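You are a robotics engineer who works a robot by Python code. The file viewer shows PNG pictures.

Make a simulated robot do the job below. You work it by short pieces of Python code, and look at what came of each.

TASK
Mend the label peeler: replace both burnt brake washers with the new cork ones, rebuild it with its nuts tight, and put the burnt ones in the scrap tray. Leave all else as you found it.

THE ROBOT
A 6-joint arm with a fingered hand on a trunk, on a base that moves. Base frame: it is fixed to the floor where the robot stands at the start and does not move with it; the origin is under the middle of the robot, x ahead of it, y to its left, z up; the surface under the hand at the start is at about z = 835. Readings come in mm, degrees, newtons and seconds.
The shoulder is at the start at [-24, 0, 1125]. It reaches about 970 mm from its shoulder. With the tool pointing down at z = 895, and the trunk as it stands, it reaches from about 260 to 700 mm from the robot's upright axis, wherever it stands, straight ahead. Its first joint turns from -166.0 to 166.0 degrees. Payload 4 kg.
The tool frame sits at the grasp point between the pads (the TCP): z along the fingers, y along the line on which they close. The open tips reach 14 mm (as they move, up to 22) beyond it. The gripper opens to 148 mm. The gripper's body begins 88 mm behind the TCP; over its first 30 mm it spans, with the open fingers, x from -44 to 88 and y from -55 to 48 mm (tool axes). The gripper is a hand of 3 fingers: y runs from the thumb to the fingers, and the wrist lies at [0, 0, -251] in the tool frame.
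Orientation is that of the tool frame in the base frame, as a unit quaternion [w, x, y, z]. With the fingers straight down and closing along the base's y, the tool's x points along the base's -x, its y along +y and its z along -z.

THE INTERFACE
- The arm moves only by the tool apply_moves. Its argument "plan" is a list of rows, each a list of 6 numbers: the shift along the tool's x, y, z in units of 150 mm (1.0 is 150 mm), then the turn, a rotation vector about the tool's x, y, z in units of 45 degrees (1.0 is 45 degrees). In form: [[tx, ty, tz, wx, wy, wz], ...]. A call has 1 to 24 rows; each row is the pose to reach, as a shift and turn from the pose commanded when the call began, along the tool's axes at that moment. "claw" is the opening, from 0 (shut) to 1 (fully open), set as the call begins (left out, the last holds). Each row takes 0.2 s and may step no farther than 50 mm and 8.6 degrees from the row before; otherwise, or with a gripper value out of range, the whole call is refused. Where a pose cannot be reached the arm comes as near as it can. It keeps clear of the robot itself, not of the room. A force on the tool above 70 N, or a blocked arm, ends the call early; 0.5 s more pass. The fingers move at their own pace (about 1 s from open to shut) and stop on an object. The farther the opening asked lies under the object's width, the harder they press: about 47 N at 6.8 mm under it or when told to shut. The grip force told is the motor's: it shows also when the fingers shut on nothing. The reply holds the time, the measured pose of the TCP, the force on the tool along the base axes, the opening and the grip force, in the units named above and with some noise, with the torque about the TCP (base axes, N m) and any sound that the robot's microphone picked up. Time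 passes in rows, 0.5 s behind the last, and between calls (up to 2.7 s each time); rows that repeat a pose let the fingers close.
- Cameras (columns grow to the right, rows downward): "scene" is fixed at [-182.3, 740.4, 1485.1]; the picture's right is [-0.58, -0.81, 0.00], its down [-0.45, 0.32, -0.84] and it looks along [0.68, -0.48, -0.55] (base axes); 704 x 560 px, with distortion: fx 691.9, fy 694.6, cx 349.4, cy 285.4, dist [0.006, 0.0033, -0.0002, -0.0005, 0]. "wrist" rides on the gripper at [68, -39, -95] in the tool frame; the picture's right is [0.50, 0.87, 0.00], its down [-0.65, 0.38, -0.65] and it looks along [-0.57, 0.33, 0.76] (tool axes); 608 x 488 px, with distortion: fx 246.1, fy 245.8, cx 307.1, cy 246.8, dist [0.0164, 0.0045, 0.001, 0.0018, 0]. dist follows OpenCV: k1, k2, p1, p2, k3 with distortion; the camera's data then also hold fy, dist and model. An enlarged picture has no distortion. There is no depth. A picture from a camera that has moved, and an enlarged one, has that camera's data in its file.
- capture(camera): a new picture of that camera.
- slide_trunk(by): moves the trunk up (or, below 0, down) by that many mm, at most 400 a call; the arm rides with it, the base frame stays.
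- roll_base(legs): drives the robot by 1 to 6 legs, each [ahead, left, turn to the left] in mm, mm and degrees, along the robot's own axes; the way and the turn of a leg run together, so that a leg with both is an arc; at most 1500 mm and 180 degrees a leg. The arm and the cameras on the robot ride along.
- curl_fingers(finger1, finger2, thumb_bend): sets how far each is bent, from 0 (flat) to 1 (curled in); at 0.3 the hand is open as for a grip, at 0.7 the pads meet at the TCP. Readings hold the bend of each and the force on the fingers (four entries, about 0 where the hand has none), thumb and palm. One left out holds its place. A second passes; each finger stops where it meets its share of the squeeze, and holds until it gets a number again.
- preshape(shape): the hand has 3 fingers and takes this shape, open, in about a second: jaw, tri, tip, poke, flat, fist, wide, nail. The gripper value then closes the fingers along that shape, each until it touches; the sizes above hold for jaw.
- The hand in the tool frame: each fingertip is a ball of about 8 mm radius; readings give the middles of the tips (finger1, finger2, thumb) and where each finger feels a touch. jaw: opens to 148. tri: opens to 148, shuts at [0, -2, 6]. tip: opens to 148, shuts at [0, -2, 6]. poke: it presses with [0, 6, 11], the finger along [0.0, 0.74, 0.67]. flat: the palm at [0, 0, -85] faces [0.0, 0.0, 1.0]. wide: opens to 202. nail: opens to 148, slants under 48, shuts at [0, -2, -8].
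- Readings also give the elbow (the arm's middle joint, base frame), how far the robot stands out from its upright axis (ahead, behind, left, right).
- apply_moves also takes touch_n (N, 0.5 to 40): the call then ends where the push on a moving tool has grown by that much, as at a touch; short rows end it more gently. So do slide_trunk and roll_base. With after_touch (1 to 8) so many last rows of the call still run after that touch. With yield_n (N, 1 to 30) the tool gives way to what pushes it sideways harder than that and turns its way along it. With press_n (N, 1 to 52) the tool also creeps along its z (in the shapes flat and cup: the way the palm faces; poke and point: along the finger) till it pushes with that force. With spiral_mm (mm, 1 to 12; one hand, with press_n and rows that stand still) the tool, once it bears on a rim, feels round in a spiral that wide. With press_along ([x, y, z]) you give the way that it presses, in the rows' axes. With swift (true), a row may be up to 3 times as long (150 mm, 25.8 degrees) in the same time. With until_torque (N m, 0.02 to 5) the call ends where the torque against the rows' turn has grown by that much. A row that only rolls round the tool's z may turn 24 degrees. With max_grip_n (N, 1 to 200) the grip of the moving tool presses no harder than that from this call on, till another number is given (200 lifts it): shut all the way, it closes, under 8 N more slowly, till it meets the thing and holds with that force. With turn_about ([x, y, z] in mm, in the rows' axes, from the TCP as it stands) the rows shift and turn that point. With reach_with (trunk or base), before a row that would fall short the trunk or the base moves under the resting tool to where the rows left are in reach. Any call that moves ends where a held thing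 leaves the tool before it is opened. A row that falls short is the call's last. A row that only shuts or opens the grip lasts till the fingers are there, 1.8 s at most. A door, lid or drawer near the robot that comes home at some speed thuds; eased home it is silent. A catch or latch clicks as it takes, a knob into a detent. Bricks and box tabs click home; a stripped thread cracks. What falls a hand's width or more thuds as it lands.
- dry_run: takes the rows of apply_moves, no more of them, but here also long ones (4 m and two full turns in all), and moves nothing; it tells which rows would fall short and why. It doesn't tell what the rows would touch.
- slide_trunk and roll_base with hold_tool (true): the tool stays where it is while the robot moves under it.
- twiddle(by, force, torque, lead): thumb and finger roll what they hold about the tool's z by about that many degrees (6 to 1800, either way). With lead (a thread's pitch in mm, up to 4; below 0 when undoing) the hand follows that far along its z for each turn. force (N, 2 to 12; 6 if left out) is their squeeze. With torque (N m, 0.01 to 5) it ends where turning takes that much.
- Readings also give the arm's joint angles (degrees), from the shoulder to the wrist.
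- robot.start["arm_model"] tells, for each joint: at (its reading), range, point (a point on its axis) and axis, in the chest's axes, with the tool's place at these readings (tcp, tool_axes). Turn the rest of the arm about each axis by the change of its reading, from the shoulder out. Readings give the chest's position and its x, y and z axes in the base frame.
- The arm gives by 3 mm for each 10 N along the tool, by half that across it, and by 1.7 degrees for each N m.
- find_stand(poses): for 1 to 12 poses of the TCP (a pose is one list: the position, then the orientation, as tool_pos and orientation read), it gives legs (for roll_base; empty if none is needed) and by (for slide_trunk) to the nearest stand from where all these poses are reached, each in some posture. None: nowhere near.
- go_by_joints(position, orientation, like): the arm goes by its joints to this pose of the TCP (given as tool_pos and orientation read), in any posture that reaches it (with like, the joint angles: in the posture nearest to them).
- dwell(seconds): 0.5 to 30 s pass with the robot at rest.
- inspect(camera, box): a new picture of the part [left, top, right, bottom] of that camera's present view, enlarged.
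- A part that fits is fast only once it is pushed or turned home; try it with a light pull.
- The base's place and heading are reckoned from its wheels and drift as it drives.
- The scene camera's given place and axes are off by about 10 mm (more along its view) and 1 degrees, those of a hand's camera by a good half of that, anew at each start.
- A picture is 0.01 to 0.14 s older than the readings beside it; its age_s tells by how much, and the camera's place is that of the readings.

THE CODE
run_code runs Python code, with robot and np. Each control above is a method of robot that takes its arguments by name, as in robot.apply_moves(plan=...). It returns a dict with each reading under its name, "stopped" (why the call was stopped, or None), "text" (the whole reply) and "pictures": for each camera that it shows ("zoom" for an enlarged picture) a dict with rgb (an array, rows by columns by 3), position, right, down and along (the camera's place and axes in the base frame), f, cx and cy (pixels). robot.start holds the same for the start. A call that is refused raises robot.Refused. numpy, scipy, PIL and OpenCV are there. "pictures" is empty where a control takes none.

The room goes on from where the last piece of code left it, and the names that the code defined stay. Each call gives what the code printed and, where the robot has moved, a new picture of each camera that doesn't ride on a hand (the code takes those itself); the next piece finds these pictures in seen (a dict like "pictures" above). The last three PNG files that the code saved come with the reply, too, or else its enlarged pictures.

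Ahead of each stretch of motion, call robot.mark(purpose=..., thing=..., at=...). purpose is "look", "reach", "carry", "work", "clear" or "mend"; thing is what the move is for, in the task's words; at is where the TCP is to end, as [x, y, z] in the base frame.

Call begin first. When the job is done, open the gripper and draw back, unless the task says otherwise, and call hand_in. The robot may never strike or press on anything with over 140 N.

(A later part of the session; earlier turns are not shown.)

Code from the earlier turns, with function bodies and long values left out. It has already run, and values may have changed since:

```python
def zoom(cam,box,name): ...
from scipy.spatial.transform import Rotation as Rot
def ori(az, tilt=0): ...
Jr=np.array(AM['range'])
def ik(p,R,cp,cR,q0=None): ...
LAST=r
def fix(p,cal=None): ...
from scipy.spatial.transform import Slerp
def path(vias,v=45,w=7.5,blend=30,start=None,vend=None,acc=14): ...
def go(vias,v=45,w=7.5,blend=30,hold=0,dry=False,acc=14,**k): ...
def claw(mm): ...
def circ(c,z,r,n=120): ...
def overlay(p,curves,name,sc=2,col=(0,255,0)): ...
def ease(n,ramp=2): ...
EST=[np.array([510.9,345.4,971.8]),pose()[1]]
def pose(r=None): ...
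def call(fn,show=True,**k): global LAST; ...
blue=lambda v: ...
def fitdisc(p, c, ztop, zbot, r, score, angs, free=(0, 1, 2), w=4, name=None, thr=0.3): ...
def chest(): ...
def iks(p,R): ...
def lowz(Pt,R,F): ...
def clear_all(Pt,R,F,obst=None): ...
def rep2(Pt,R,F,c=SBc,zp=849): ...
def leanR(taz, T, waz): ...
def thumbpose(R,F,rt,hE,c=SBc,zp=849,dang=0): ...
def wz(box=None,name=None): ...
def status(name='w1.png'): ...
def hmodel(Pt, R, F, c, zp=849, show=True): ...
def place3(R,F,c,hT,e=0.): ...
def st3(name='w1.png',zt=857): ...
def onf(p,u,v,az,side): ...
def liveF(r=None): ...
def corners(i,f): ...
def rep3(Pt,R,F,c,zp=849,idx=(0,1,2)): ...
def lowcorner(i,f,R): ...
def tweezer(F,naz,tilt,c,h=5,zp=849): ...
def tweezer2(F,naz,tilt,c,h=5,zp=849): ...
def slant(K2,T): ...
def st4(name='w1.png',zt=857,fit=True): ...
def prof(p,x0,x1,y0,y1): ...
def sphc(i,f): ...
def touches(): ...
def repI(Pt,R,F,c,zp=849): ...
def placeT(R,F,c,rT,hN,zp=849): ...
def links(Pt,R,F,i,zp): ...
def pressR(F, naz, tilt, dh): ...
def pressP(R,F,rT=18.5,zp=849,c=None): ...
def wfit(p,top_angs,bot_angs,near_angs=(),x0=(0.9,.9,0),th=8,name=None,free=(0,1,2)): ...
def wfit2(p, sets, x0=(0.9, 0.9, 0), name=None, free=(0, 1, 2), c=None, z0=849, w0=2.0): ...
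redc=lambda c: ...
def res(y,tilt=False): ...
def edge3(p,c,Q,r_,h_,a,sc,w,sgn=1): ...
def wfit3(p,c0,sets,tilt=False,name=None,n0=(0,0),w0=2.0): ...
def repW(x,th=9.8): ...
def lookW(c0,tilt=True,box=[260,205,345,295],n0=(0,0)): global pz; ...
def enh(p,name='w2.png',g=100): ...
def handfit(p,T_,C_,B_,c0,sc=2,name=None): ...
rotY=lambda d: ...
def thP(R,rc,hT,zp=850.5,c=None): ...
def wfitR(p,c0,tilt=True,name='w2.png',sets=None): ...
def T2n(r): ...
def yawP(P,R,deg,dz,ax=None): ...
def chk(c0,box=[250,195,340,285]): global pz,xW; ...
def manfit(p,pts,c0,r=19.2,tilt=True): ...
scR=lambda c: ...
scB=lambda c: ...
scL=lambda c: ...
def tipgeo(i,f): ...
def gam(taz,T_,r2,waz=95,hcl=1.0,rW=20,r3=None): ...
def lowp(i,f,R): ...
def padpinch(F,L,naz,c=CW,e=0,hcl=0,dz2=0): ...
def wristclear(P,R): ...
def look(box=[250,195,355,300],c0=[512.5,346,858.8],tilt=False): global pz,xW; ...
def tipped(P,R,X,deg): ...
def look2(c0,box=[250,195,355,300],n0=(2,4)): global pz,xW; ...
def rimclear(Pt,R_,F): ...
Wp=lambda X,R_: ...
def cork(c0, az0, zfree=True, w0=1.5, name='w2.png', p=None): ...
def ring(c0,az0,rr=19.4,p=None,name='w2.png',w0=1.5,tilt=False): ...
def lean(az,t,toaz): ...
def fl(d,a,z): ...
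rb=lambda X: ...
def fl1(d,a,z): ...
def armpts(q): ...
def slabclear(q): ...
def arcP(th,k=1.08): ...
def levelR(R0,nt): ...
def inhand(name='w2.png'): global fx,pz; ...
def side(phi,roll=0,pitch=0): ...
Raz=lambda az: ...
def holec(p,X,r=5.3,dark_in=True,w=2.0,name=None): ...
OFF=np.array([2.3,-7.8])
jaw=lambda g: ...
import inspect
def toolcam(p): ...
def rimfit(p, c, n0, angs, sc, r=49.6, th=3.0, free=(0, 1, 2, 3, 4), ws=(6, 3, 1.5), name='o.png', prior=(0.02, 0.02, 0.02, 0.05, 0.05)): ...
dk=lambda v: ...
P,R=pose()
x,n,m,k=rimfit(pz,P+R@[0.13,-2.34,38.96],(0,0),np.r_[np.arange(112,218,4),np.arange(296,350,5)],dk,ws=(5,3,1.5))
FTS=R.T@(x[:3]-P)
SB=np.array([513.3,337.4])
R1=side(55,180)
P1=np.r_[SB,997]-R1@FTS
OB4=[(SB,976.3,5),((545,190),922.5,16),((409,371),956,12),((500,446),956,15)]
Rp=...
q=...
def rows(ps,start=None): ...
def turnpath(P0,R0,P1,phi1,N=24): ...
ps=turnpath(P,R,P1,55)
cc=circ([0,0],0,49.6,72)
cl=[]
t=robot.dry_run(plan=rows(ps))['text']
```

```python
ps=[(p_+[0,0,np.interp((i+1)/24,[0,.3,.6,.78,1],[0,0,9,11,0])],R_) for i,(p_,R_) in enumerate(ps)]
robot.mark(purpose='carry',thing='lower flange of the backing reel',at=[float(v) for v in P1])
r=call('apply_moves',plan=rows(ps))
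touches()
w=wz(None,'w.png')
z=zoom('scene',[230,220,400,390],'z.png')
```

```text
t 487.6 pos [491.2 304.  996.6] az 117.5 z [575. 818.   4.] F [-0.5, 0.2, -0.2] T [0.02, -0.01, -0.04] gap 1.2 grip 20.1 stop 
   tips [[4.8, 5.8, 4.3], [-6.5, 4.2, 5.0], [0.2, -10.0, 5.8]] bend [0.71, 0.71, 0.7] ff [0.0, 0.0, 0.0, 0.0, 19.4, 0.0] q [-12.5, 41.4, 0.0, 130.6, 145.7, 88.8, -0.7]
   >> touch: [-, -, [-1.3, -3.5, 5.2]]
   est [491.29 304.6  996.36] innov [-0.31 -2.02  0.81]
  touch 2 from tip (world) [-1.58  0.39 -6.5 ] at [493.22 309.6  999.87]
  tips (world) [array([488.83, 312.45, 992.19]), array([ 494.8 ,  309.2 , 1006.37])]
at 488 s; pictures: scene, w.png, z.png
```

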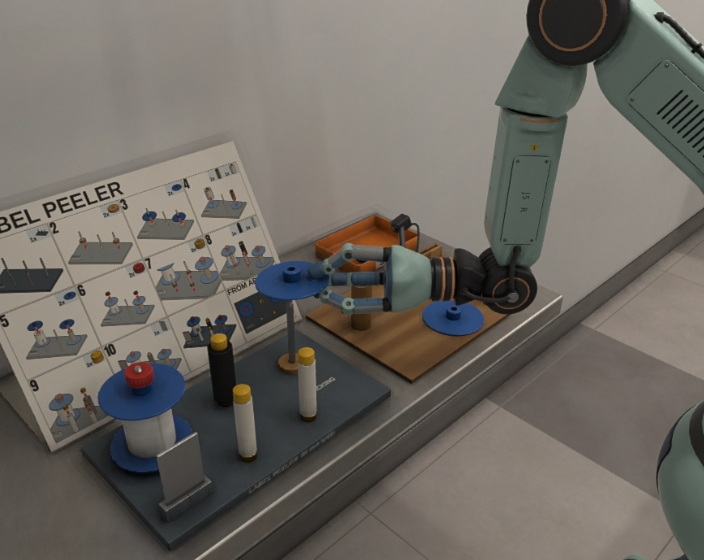

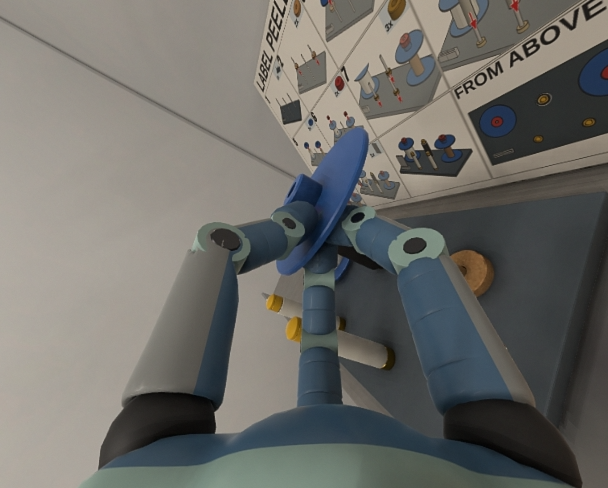

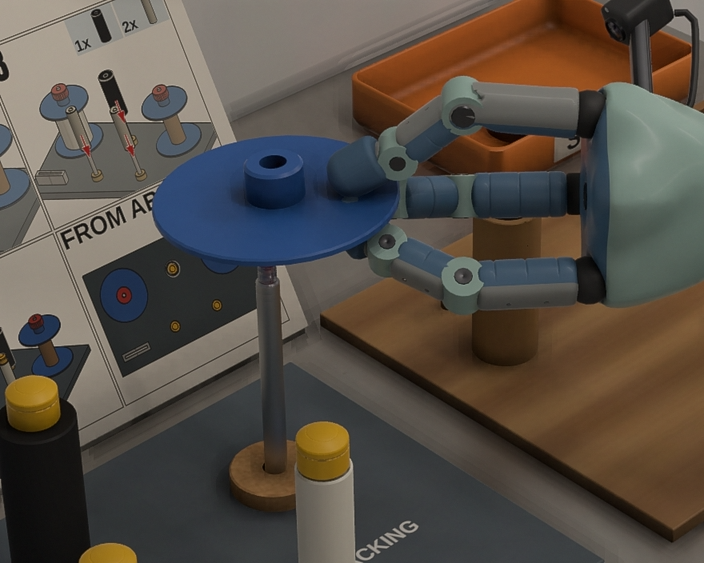

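```python
P,R=pose()
pz=wz([230,110,420,290],None)
x,n,m,k=rimfit(pz,P+R@FTS,(0,0),np.r_[np.arange(-60,50,4),np.arange(120,200,5)],blue,ws=(5,3,1.5))
print(x,n,m,k,'tool',R.T@(x[:3]-P),R.T@n)
zs=robot.inspect(camera='scene',box=[240,245,345,350])['pictures']['zoom']
xs,ns,m,k=rimfit(zs,x[:3]-np.r_[OFF[:2],0],(0,0),np.r_[np.arange(-20,200,4)],blue,ws=(5,3,1.5),name='o2.png',prior=(.02,.02,.5,.02,.02))
print(xs,ns,m,k)
overlay(zs,[np.c_[[511.2]*40,[345.3]*40,np.linspace(860,1015,40)],circ([511.2,345.3],956,5,30)],'o3.png',sc=1)
```

```text
[513.05 337.27 997.42  -0.64   2.85] [0.05 0.01 1.  ] 0.06 44 tool [-0.95 -0.99 39.24] [ 0.03 -1.    0.04]
[509.65 344.54 997.43   0.38  -0.68] [-0.01 -0.01  1.  ] 0.27 55
at 488 s; pictures: o.png, o2.png, o3.png
```

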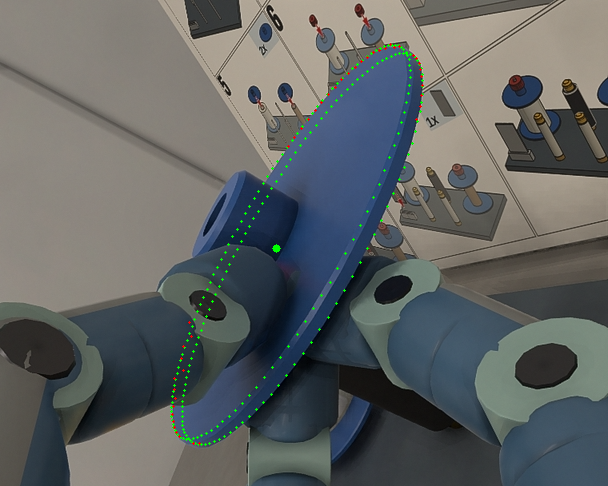

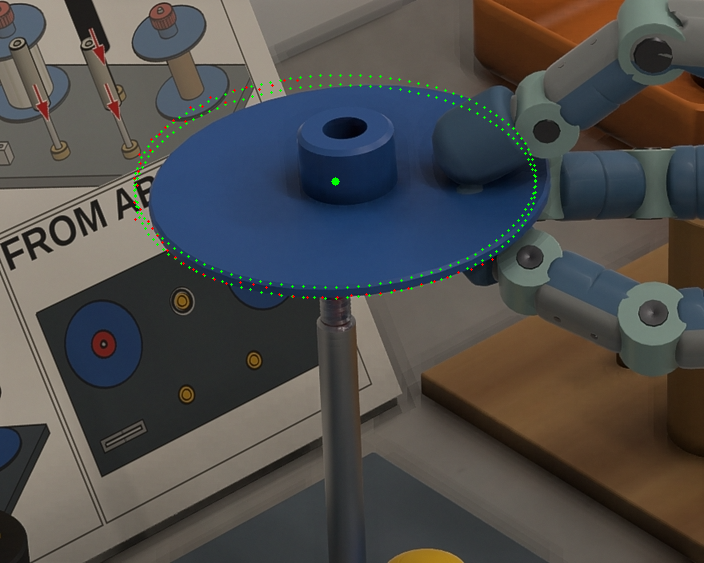

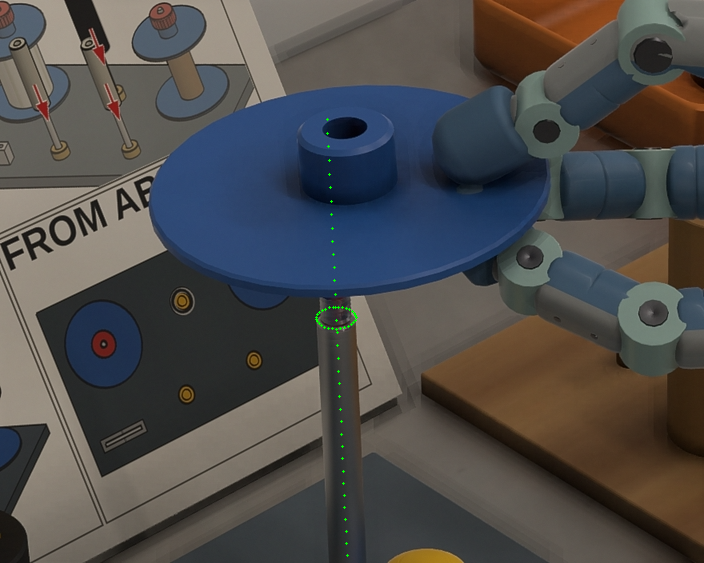

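```python
xs,ns,m,k=rimfit(zs,x[:3]-np.r_[OFF[:2],0]+[-2.5,-3.5,0],(0,2),np.r_[np.arange(-30,200,4)],blue,ws=(5,3,1.5),name='o2.png',prior=(.002,.002,5,.002,.002))
print(xs,ns,m,k)
print(holec(zs,xs[:3]+ns*16.5,5.5))
pw=wz([430,225,520,315],'w.png')
overlay(pw,[circ(SB,860,19.4),circ(SB,850.3,19.4),np.c_[[SB[0]]*40,[SB[1]]*40,np.linspace(860,900,40)]],'o3.png',sc=1)
```

```text
[505.58 342.75 997.43  -1.43   2.84] [0.05 0.02 1.  ] 0.08 58
(array([ 506.82,  343.12, 1013.9 ]), np.float64(5.2))
at 488 s; pictures: o2.png, w.png, o3.png
```

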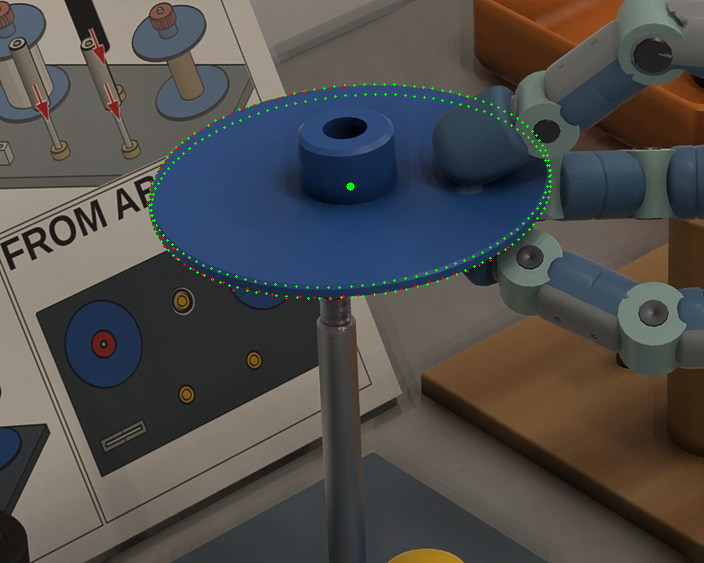

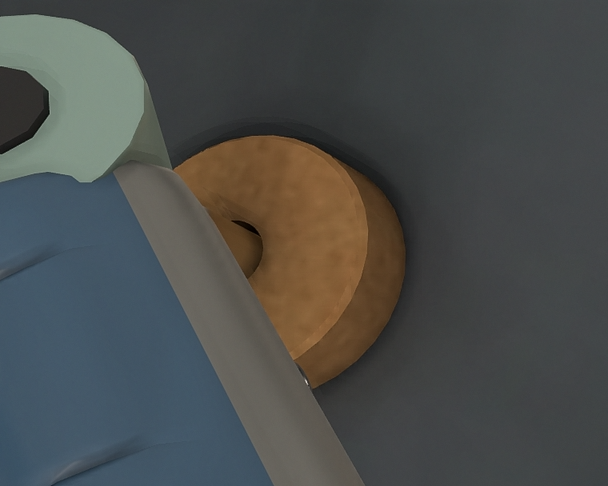

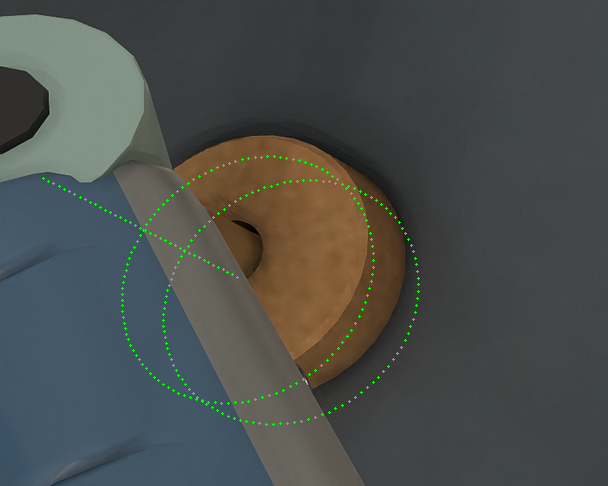

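```python
f=fix(pw)
ck=lambda v:(v[:,0]-v[:,2])/(v.sum(1)+20)
best=fitdisc(pw,SB+[3.5,1],860,850.3,19.4,ck,np.r_[np.arange(-150,60,5)],free=(0,1),w=3,name='o3.png')
print(best)
SW=SB+[3.5,1]+best[0][:2];print('spindle by wrist',SW)
uw=x[:2]-f['position'][:2];uw/=np.linalg.norm(uw);lw=np.array([uw[1],-uw[0]])
fs=fix(zs);us=xs[:2]-fs['position'][:2];us/=np.linalg.norm(us);ls=np.array([us[1],-us[0]])
dd=np.linalg.solve(np.array([lw,ls]),[(SW-x[:2])@lw,(np.array([511.2,345.3])-xs[:2])@ls]);print('shift',dd,'wrist only',SW-x[:2],'scene only',np.array([511.2,345.3])-xs[:2])
```

```text
(array([-0.35,  2.06,  0.  ]), 0.1, 39)
spindle by wrist [516.45 340.46]
shift [3.49 3.82] wrist only [3.4  3.19] scene only [5.62 2.55]
at 488 s; pictures: o3.png
```

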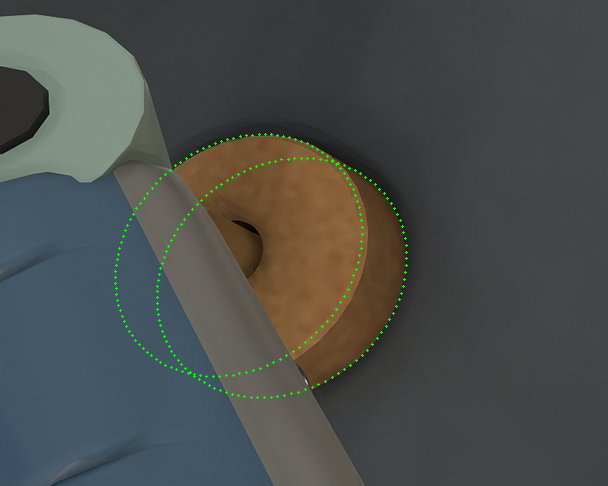

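```python
P,R=pose()
nn=(n+ns)/np.linalg.norm(n+ns)
FTS=R.T@(x[:3]-P);NTS=R.T@nn
R2=levelR(R,NTS)
X2=np.r_[x[:2]+[3.8,3.6],981.5]
P2=X2-R2@FTS
robot.mark(purpose='carry',thing='lower flange of the backing reel',at=[float(v) for v in np.r_[P2[:2],906]])
r=go([(P2+[0,0,7],R2,4),(P2,R2)],v=8,acc=4,hold=1)
P,R=pose()
pz=wz([230,110,420,290],None)
x,n,m,k=rimfit(pz,P+R@FTS,(0,0),np.r_[np.arange(-60,50,4),np.arange(120,200,5)],blue,ws=(5,3,1.5))
print(x,n,m,k,'tool',R.T@(x[:3]-P),R.T@n)
zs=robot.inspect(camera='scene',box=[240,255,345,360])['pictures']['zoom']
xs,ns,m,k=rimfit(zs,np.r_[511,345,x[2]],(0,0),np.r_[np.arange(-30,200,4)],blue,ws=(5,3,1.5),name='o2.png',prior=(.002,.002,5,.002,.002))
print(xs,ns,m,k,'scene lateral',(np.array([511.2,345.3])-xs[:2])@ls)
pw=wz([430,225,530,325],None)
best=fitdisc(pw,SW,860,850.3,19.4,ck,np.r_[np.arange(-150,60,5)],free=(0,1),w=3,name='o3.png');print(best,'wrist lateral',(SW+best[0][:2]-x[:2])@lw)
```

```text
t 488.5 pos [495.8 307.4 979.2] az 27.5 z [572. 819.  48.] F [0.8, 0.7, -0.7] T [0.02, 0.01, 0.0] gap 1.2 grip 19.8 stop 
   tips [[4.8, 5.8, 4.3], [-6.5, 4.2, 5.0], [0.2, -10.0, 5.8]] bend [0.71, 0.71, 0.7] ff [0.1, 0.0, 0.1, 0.1, 19.4, 0.1] q [-12.6, 46.2, 0.0, 127.6, 145.7, 92.9, -3.6]
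   >> touch: [-, -, [0.4, -4.3, 5.7]]
   est [495.43 307.9  978.94] innov [ 0.61 -0.84  0.44]
[516.99 340.56 981.73   0.52   0.02] [ 0.   -0.01  1.  ] 0.08 44 tool [-1.03 -0.99 39.21] [ 0.03 -1.    0.04]
[509.43 346.96 981.73  -0.28   0.22] [0. 0. 1.] 0.09 58 scene lateral 0.5211240513862694
(array([ 0.17, -0.36,  0.  ]), 0.05, 25) wrist lateral -0.3022344666729419
at 489 s; pictures: scene, o.png, o2.png, o3.png
```

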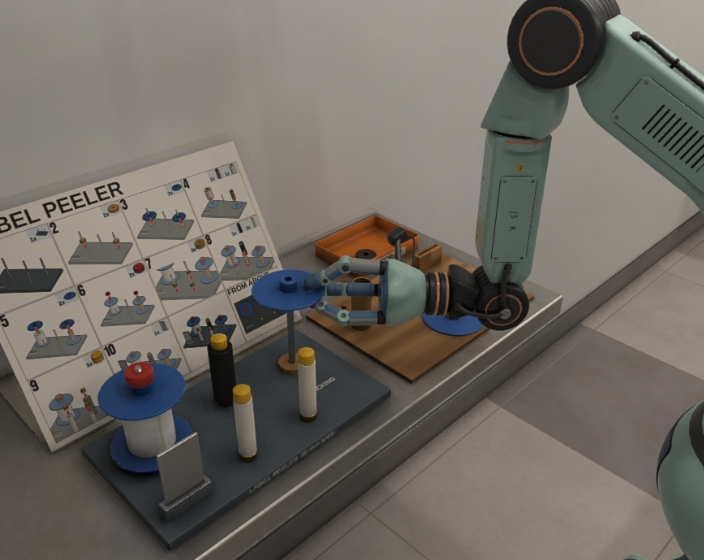

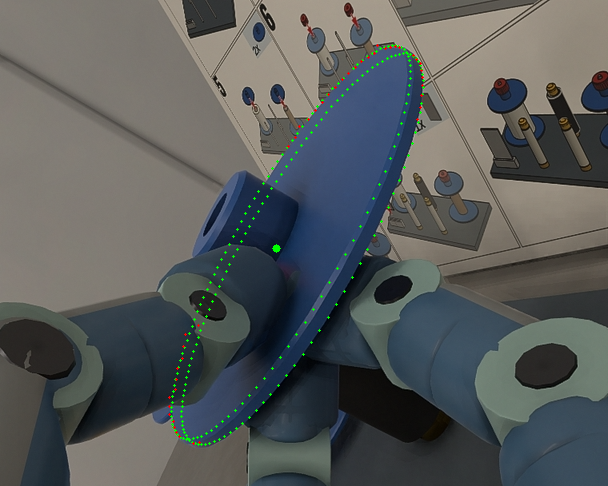

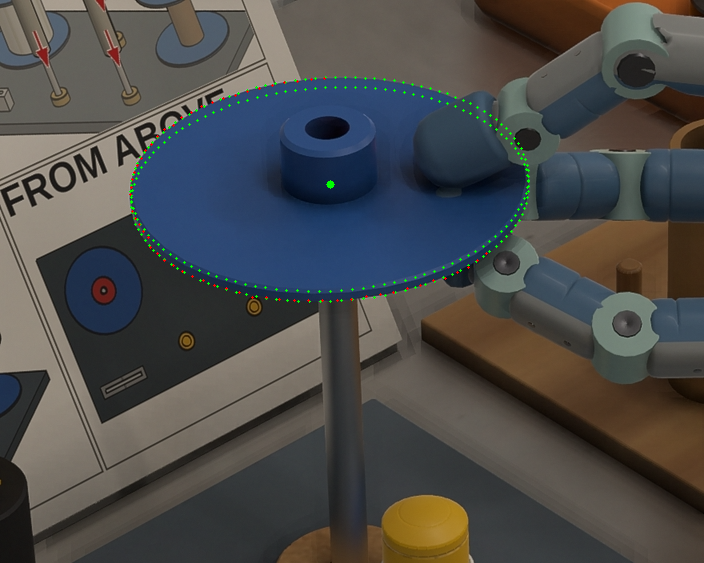

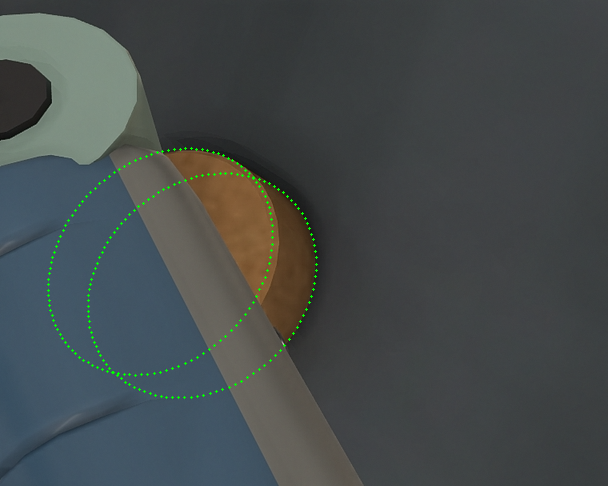

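```python
P,R=pose()
ps=[(P+[0.1,0.3,-h],R) for h in np.arange(2,22.1,2)]
r=call('apply_moves',plan=rows(ps),touch_n=2.0)
P,R=pose()
pz=wz([230,110,420,290],None)
x,n,m,k=rimfit(pz,P+R@FTS,(0,0),np.r_[np.arange(-60,50,4),np.arange(120,200,5)],blue,ws=(5,3,1.5))
print(x,n,m,k,'tool',R.T@(x[:3]-P),R.T@n)
zs=zoom('scene',[260,270,320,330],'z.png')
```

```text
t 491.1 pos [495.8 308.8 958.6] az 27.5 z [572. 819.  48.] F [-0.1, 0.1, 0.1] T [0.0, -0.02, -0.01] gap 1.2 grip 20.3 stop 
   tips [[4.8, 5.8, 4.3], [-6.5, 4.2, 5.0], [0.2, -10.0, 5.8]] bend [0.71, 0.71, 0.7] ff [0.0, 0.1, 0.1, 0.1, 19.4, 0.0] q [-12.6, 49.8, 0.0, 125.8, 145.6, 94.3, -4.6]
   >> touch: [-, -, [-0.4, -3.9, 5.4]]
   est [495.72 308.62 958.1 ] innov [0.27 0.6  1.66]
[517.1  341.35 960.89   0.52   0.08] [ 0.   -0.01  1.  ] 0.07 44 tool [-1.2  -0.97 39.17] [ 0.03 -1.    0.04]
at 491 s; pictures: scene, o.png, z.png
```

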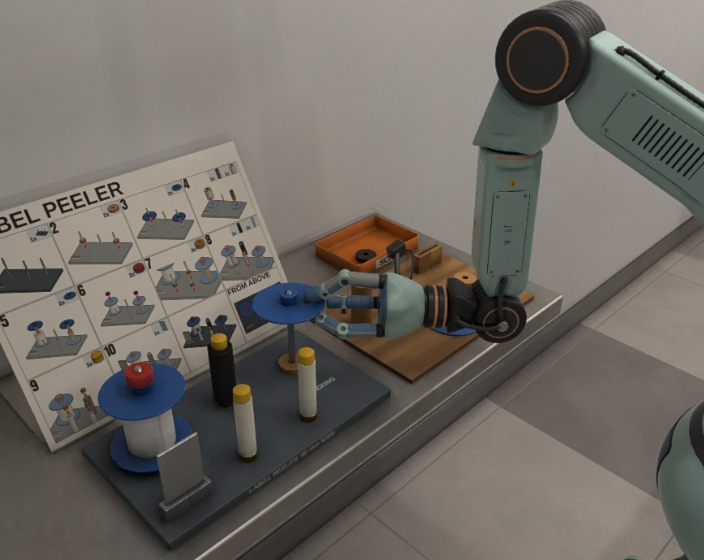

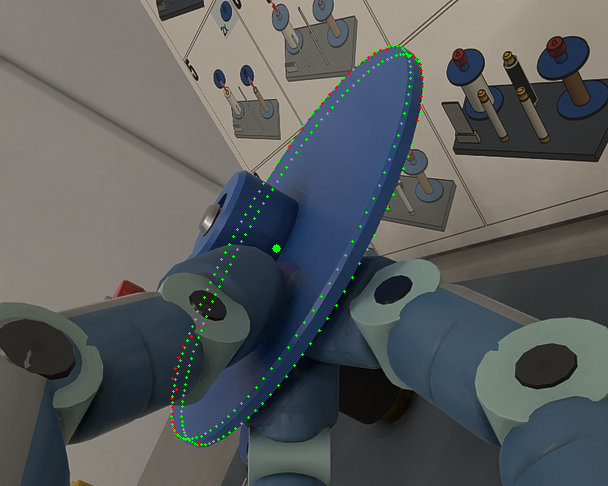

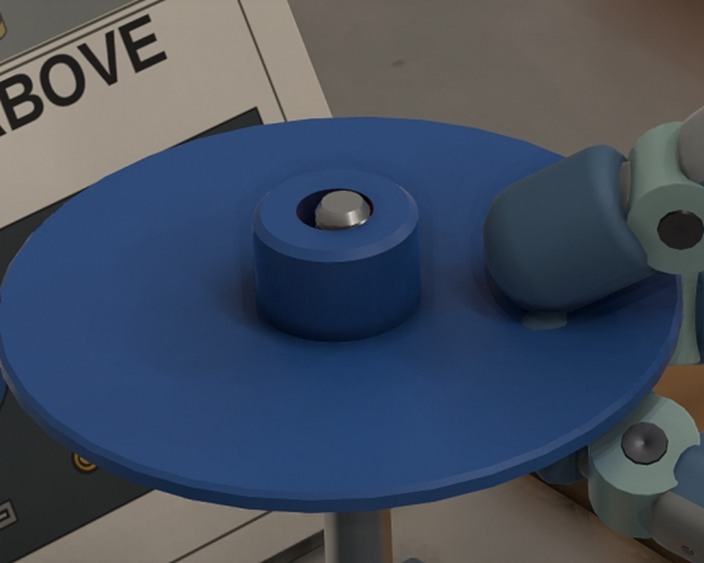

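```python
pz=wz([275,170,320,215],'w.png')
```

```text
at 491 s; pictures: w.png
```

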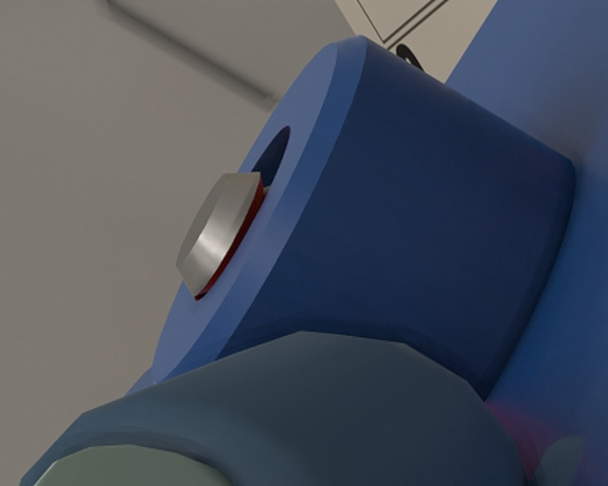

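```python
P,R=pose()
d=np.array([-1.6,-0.4,0])
hs=np.r_[0.3,1.2,2.5,4,6,8.5,12,16,20.5,25,30,35,40,44,48,51,52.5]
ps=[(P+d-[0,0,h],R) for h in hs]
print(lowz(ps[-1][0],R,jaw(20)))
r=call('apply_moves',plan=rows(ps),touch_n=2.2)
P,R=pose()
pz=wz([230,110,420,290],None)
x,n,m,k=rimfit(pz,P+R@FTS,(0,0),np.r_[np.arange(-60,50,4),np.arange(120,200,5)],blue,ws=(5,3,1.5))
print(x,n,m,k,'tool',R.T@(x[:3]-P),R.T@n)
zs=zoom('scene',[240,270,540,420],'z.png')
```

```text
{'f1': 871.4, 'f2': 869.3, 'f3': 915.4, 'palm': 851.5, 'cam': 921.6}
t 494.9 pos [494.9 308.9 905.9] az 27.5 z [572. 819.  48.] F [0.5, 0.4, -0.6] T [0.0, 0.01, -0.05] gap 1.2 grip 19.8 stop 
   tips [[4.8, 5.8, 4.3], [-6.5, 4.2, 5.0], [0.2, -10.0, 5.8]] bend [0.71, 0.71, 0.7] ff [0.1, 0.1, 0.0, 0.0, 19.4, 0.1] q [-12.4, 58.4, 0.0, 121.0, 145.2, 97.5, -6.7]
   >> touch: [-, -, [-0.3, -3.9, 5.8]]
   est [494.43 308.49 905.72] innov [0.78 0.68 0.3 ]
[515.67 339.97 908.74   0.25   0.57] [ 0.01 -0.    1.  ] 0.11 44 tool [-0.59 -1.23 38.07] [ 0.04 -1.    0.05]
at 495 s; pictures: scene, o.png, z.png
```

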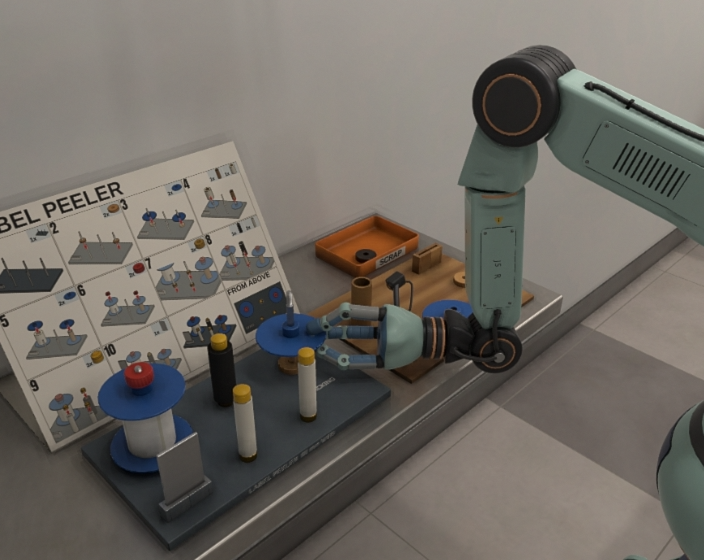

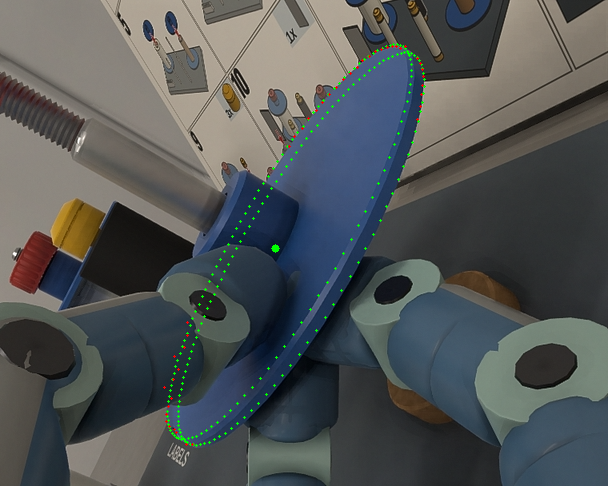

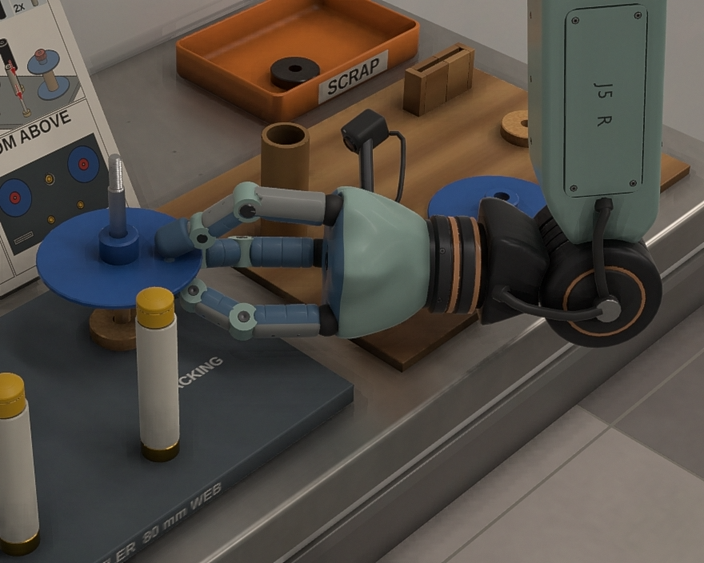

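```python
P,R=pose()
zh=np.r_[R[:2,2]/np.linalg.norm(R[:2,2]),0]
Pe=P-zh*38+[0,0,2]
robot.mark(purpose='clear',thing='lower flange of the backing reel',at=[float(v) for v in Pe])
ps=[(P,R)]+[(P-zh*s+[0,0,2*s/38],R) for s in (0.5,3,8,15,23,31,38)]
r=call('apply_moves',plan=rows(ps),claw=claw(20))
zs=zoom('scene',[240,280,380,400],'z.png')
for az in (-125,-90,-45,0,36): print(az,[np.round(q) for q in iks([545,190,912],ori(az))])
```

```text
t 497.6 pos [472.1 278.5 906.7] az 27.5 z [572. 819.  48.] F [0.4, 0.4, 0.4] T [-0.01, -0.03, 0.02] gap 21.3 grip 0.0 stop 
   tips [[14.6, 8.9, 5.6], [-14.5, 9.5, 6.0], [-0.2, -17.9, 6.0]] bend [0.65, 0.65, 0.64] ff [0.1, 0.1, 0.1, 0.0, 0.0, 0.1] q [-9.0, 58.3, 0.0, 126.3, 141.3, 101.5, -10.0]
   est [472.27 278.15 907.01] innov [-0.56  1.16 -1.02]
-125 [array([-14.,  36.,   0.,  89.,  -3.,  48., 149.])]
-90 [array([-14.,  36.,   0.,  89.,  -3.,  48., 114.])]
-45 [array([-14.,  36.,   0.,  89.,  -3.,  48.,  69.])]
0 [array([-14.,  36.,   0.,  89.,  -3.,  48.,  24.])]
36 [array([-14.,  36.,   0.,  89.,  -3.,  48., -12.])]
at 498 s; pictures: scene, z.png
```

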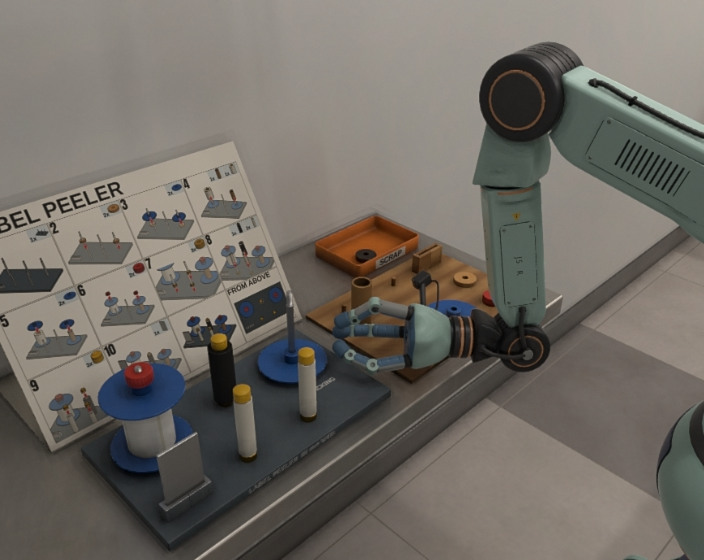

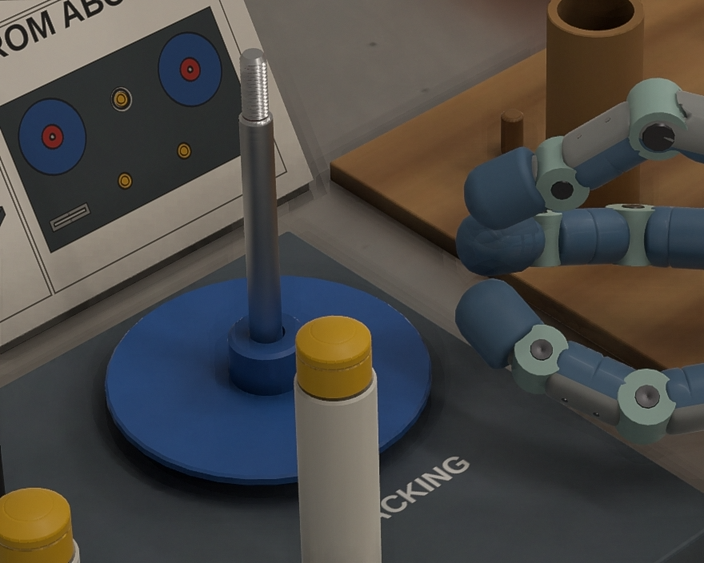

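```python
zs=robot.inspect(camera='scene',box=[245,320,340,400])['pictures']['zoom']
xs,ns,m,k=rimfit(zs,np.r_[511.2,345.3,861.5],(0,0),np.r_[np.arange(-110,-20,4),np.arange(0,170,4)],blue,free=(2,3,4),ws=(3,1.5),name='o2.png',prior=(.002,.002,.002,.002,.002));print(xs,m,k)
zc=robot.inspect(camera='scene',box=[335,265,385,315])['pictures']['zoom']
print(holec(zc,[541,197.5,922.5],12.5))
CB=np.array([544.3,190.3])
P,R=pose()
def jointcheck(ps,q=None,F=None,obst=None,show=True):
    q=np.array(LAST['joint angles']) if q is None else q;mx=0;cl=1e9;em=0;Q=[]
    for p_,R_ in ps:
        q2,e=ik(p_,R_,*chest(),q);mx=max(mx,abs(q2-q).max());q=q2;em=max(em,e);Q.append(q)
        if obst: cl=min(cl,min(clear_all(p_,R_,F,obst)))
    if show: print(len(ps),'max joint step',round(mx,1),'err',round(em,1),'clear',cl,'end',np.round(q),'min|q6|',round(min(abs(a[5]) for a in Q)))
    return Q
OB4=[(SB+[2,2],976.3,5),(CB,922.5,16),((409,371),956,12),((500,446),956,15),(SB+[2,2],863,50)]
for az in (-125,-100,-80,-60,-40):
    Re=ori(az);sl=Slerp([0,1],Rot.from_matrix([R,Re]))
    ps=path([(P+[-6,-12,55],sl(.16).as_matrix(),30),(np.r_[CB+[-20,22],985],sl(.75).as_matrix(),30),(np.r_[CB,955],Re)],v=30,w=7.5)
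    print(az,end=' ');jointcheck(ps,F=jaw(46),obst=OB4)
```

```text
[511.2  345.3  858.71  -0.65   0.15] 0.06 66
(array([541.76, 197.69, 922.5 ]), np.float64(12.51))
-125 15 max joint step 31.8 err 0.0 clear 22.0 end [-15.  32.   0.  88.  -2.  52. 149.] min|q6| 20
-100 15 max joint step 23.1 err 0.0 clear 22.0 end [-15.  32.   0.  88.  -2.  52. 124.] min|q6| 26
-80 16 max joint step 18.2 err 0.0 clear 22.0 end [-15.  32.   0.  88.  -2.  52. 104.] min|q6| 32
-60 17 max joint step 14.3 err 0.0 clear 22.0 end [-15.  32.   0.  88.  -2.  52.  84.] min|q6| 38
-40 18 max joint step 11.8 err 0.0 clear 22.0 end [-15.  32.   0.  88.  -2.  52.  64.] min|q6| 43
at 498 s; pictures: o2.png
```

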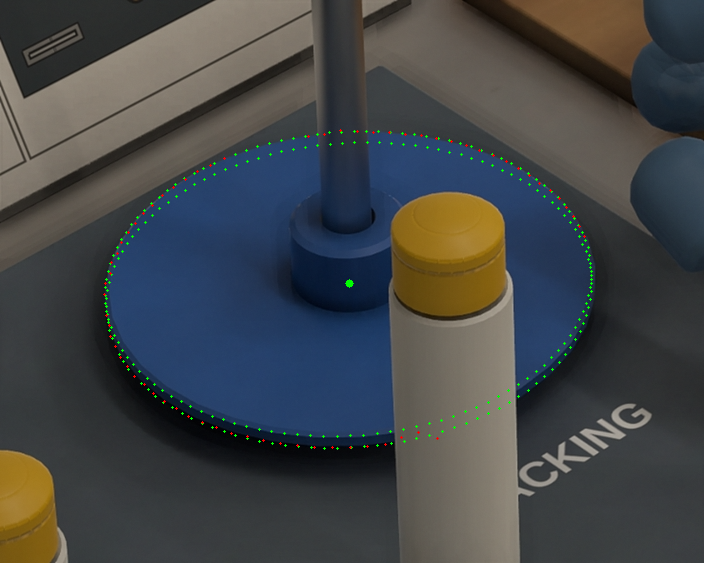

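```python
CB=np.array([544.1,189.9]);RV=ori(-50);sl=Slerp([0,1],Rot.from_matrix([R,RV]))
robot.mark(purpose='reach',thing='core of the backing reel',at=[544.1,189.9,912.])
r=go([(P+[-6,-12,55],sl(.16).as_matrix(),30),(np.r_[CB+[-18,20],980],sl(.78).as_matrix(),30),(np.r_[CB,948],RV)],v=30,w=7.5,claw=claw(46))
pz=wz([220,170,400,330],'w.png')
print(holec(pz,np.r_[CB,922.5],12.5))
overlay(pz,[circ(CB,922.5,12.5),circ(CB,922.5,16),circ(CB,842.5,16)],'o.png',sc=1)
```

```text
t 501.5 pos [544.5 189.5 948.8] az -50.2 z [    1.    -2. -1000.] F [0.2, 0.0, -1.0] T [-0.01, -0.01, 0.0] gap 47.6 grip 0.0 stop 
   tips [[27.5, 15.6, 6.3], [-25.9, 16.3, 6.0], [-1.1, -31.0, 6.6]] bend [0.58, 0.58, 0.57] ff [0.0, 0.0, 0.1, 0.0, 0.0, 0.0] q [-14.7, 32.8, 0.0, 88.2, -2.7, 51.6, 74.7]
   est [544.26 189.74 948.32] innov [ 0.4 -0.4  0.8]
(array([544.8 , 190.94, 922.5 ]), np.float64(13.1))
at 502 s; pictures: scene, w.png, o.png
```

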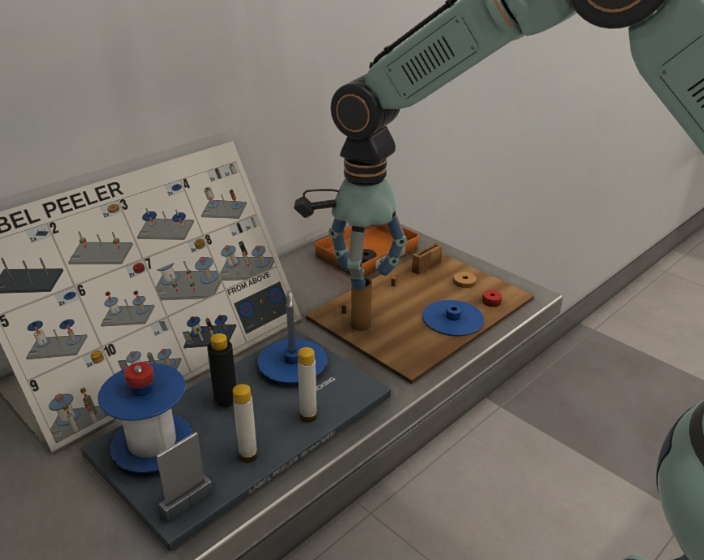

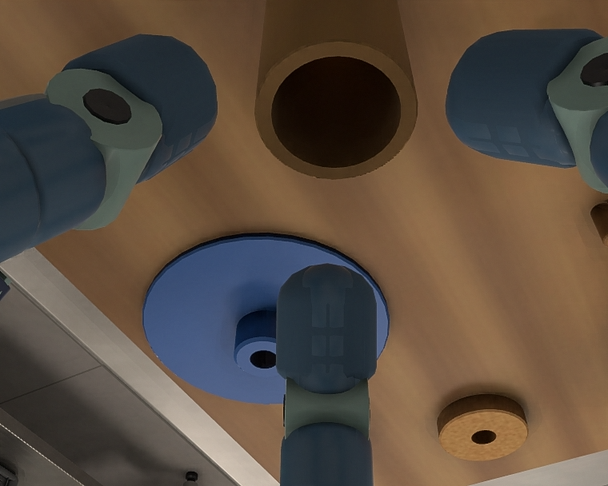

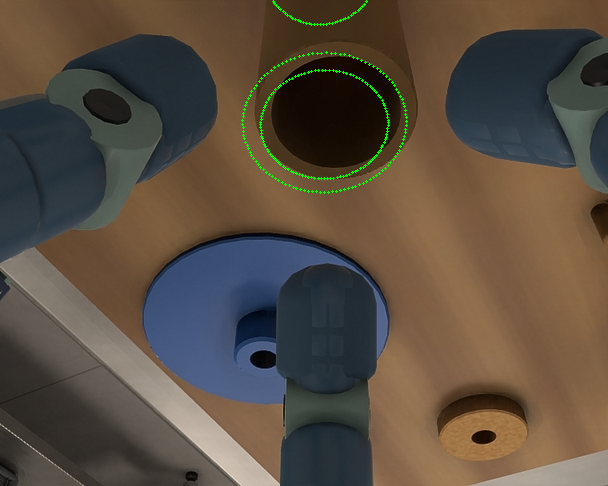

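```python
c1,r1=holec(pz,np.r_[CB+[3.1,2.0],922.5],12.5,w=1.5);print(c1,r1)
CB=c1[:2]-[.7,.5]
r=go([(np.r_[CB,930],RV,6),(np.r_[CB,912],RV)],v=16,acc=7)
pz=wz([230,190,390,350],'w.png')
c2,r2=holec(pz,np.r_[c1[:2],922.5],12.5,w=2);print(c2,r2,'tool',EST[1].T@(c2-EST[0]))
overlay(pz,[circ(c2,922.5,r2),circ(c2,922.5,16),circ(EST[0],922.5,1,8)],'o.png',sc=1)
```

```text
[547.16 191.77 922.5 ] 12.51
t 502.6 pos [546.2 190.2 911.7] az -49.9 z [   -1.    -4. -1000.] F [0.0, 1.0, 0.4] T [0.02, 0.0, 0.03] gap 47.6 grip 0.0 stop 
   tips [[27.5, 15.6, 6.3], [-25.9, 16.3, 6.0], [-1.1, -31.0, 6.6]] bend [0.58, 0.58, 0.57] ff [0.0, 0.0, 0.1, 0.0, 0.1, 0.0] q [-14.6, 36.3, 0.0, 88.5, -2.8, 47.9, 74.4]
   est [546.36 190.84 911.88] innov [-0.26 -1.07 -0.3 ]
[547.62 192.9  922.5 ] 12.25 tool [  2.27  -0.75 -10.62]
at 503 s; pictures: scene, w.png, o.png
```

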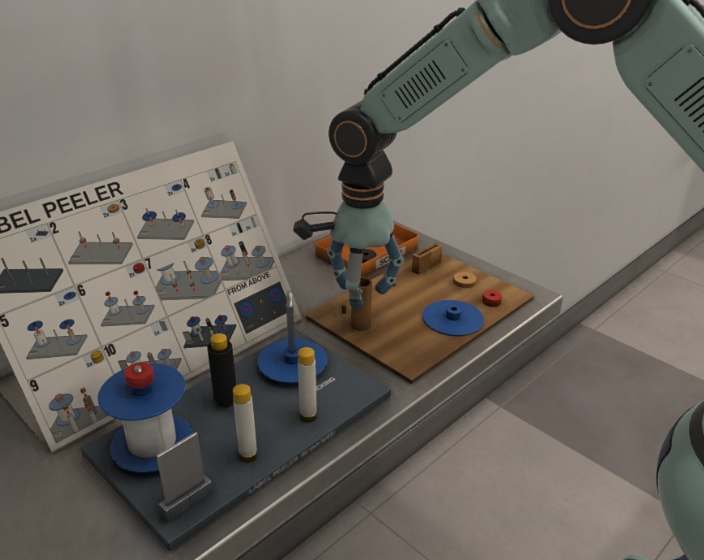

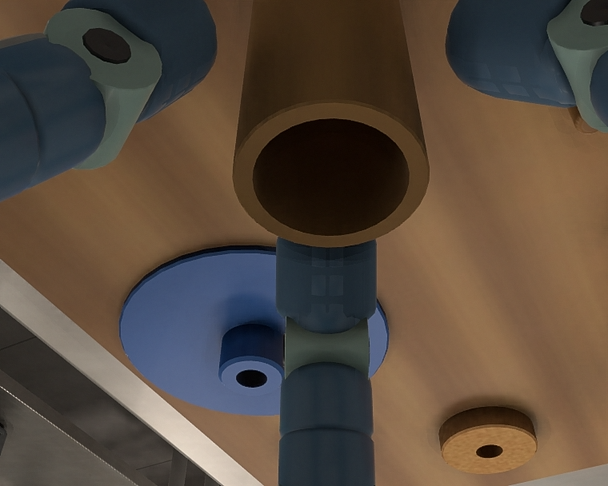

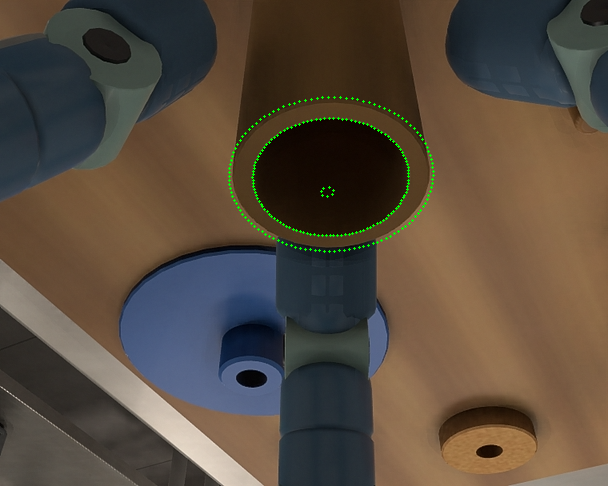

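```python
P,R=pose()
Pg=P+[.4,.7,0]
r=call('apply_moves',plan=rows([(Pg,RV)]*4),claw=0,max_grip_n=5)
print(LAST['finger forces'])
pz=wz([230,100,430,330],'w.png')
c2,r2=holec(pz,np.r_[c2[:2],921],12.5,w=2);print(c2,r2,'tool',EST[1].T@(c2-EST[0]))
```

```text
t 503.9 pos [547.1 191.5 911.5] az -49.9 z [   -1.    -4. -1000.] F [-0.5, -0.2, 0.2] T [0.0, 0.03, 0.0] gap 29.4 grip 4.4 stop 
   tips [[19.0, 10.9, 5.9], [-19.5, 10.6, 6.3], [-0.7, -23.0, 6.1]] bend [0.63, 0.62, 0.62] ff [1.8, 1.8, 0.1, 0.0, 1.5, 0.0] q [-14.7, 36.4, 0.0, 88.4, -2.8, 47.9, 74.4]
   >> mean force: [-0.07, -0.29, 0.06]
   >> touch: [[14.8, 7.3, 6.1], [-12.6, 7.1, 5.7], [-1.2, -16.1, 7.8]]
   est [546.89 191.53 911.73] innov [ 0.34 -0.04 -0.38]
[1.8, 1.8, 0.1, 0.0, 1.5, 0.0]
[547.71 192.25 921.  ] 12.61 tool [ 1.08 -0.02 -9.27]
at 504 s; pictures: scene, w.png
```

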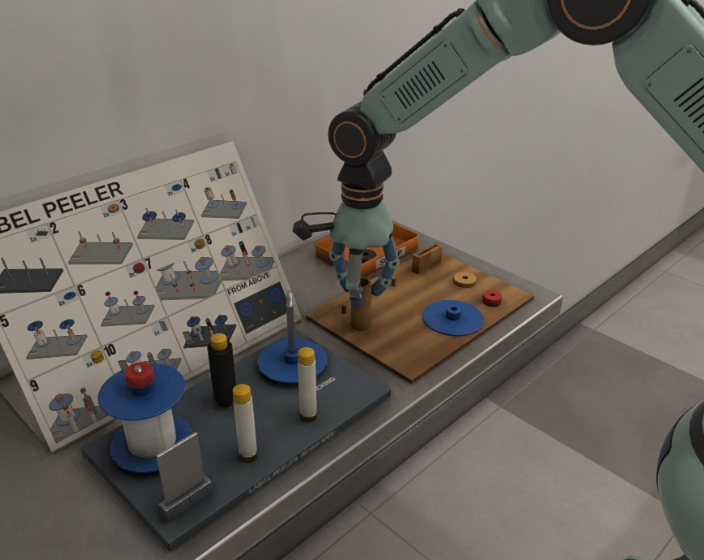

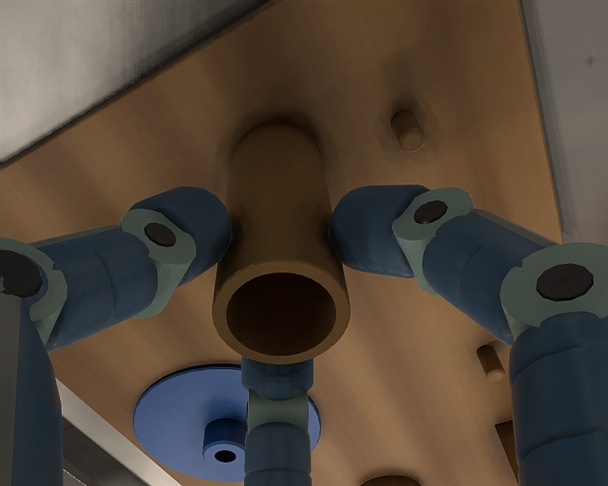

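```python
OFF=np.array([5.2,-6.0]);SB=np.array([511.2,345.3])+OFF
P,R=pose()
robot.mark(purpose='carry',thing='core of the backing reel',at=[float(SB[0]),float(SB[1]),930.])
ps=[(P,R)]+path([(np.r_[P[:2],990],RV,40),(np.r_[P[:2]+(SB-P[:2])*.35,1072],RV,40),(np.r_[SB,1072],RV,16),(np.r_[SB,1030],RV,5,20),(np.r_[SB,954],RV)],v=42,acc=14)
print(len(ps),[np.round(p[0]) for p in ps])
r=call('apply_moves',plan=rows(ps),claw=0,max_grip_n=8)
pz=wz([230,100,430,330],'w.png')
zs=zoom('scene',[255,295,335,385],'z.png')
```

```text
15 [array([547., 192., 912.]), array([547., 192., 922.]), array([547., 192., 945.]), array([546., 195., 979.]), array([ 543.,  209., 1016.]), array([ 539.,  230., 1049.]), array([ 532.,  263., 1070.]), array([ 524.,  301., 1072.]), array([ 518.,  330., 1071.]), array([ 516.,  339., 1056.]), array([ 516.,  339., 1037.]), array([ 516.,  339., 1015.]), array([516., 339., 985.]), array([516., 339., 963.]), array([516., 339., 954.])]
t 507.3 pos [515.8 338.8 952.9] az -50.3 z [    4.     1. -1000.] F [-0.2, 0.3, 0.6] T [0.0, -0.04, -0.03] gap 29.0 grip 8.3 stop 
   tips [[18.2, 9.6, 5.2], [-18.0, 10.0, 4.9], [-0.4, -21.3, 5.5]] bend [0.63, 0.63, 0.62] ff [6.0, 6.5, 0.1, 0.0, 6.3, 0.0] q [-28.9, 39.9, 0.0, 74.8, -4.3, 58.3, 89.5]
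   >> touch: [[13.7, 7.2, 4.9], [-13.1, 7.8, 5.4], [0.3, -15.0, 4.5]]
   est [515.98 338.95 953.23] innov [-0.6 -0.5 -1.1]
at 507 s; pictures: scene, w.png, z.png
```

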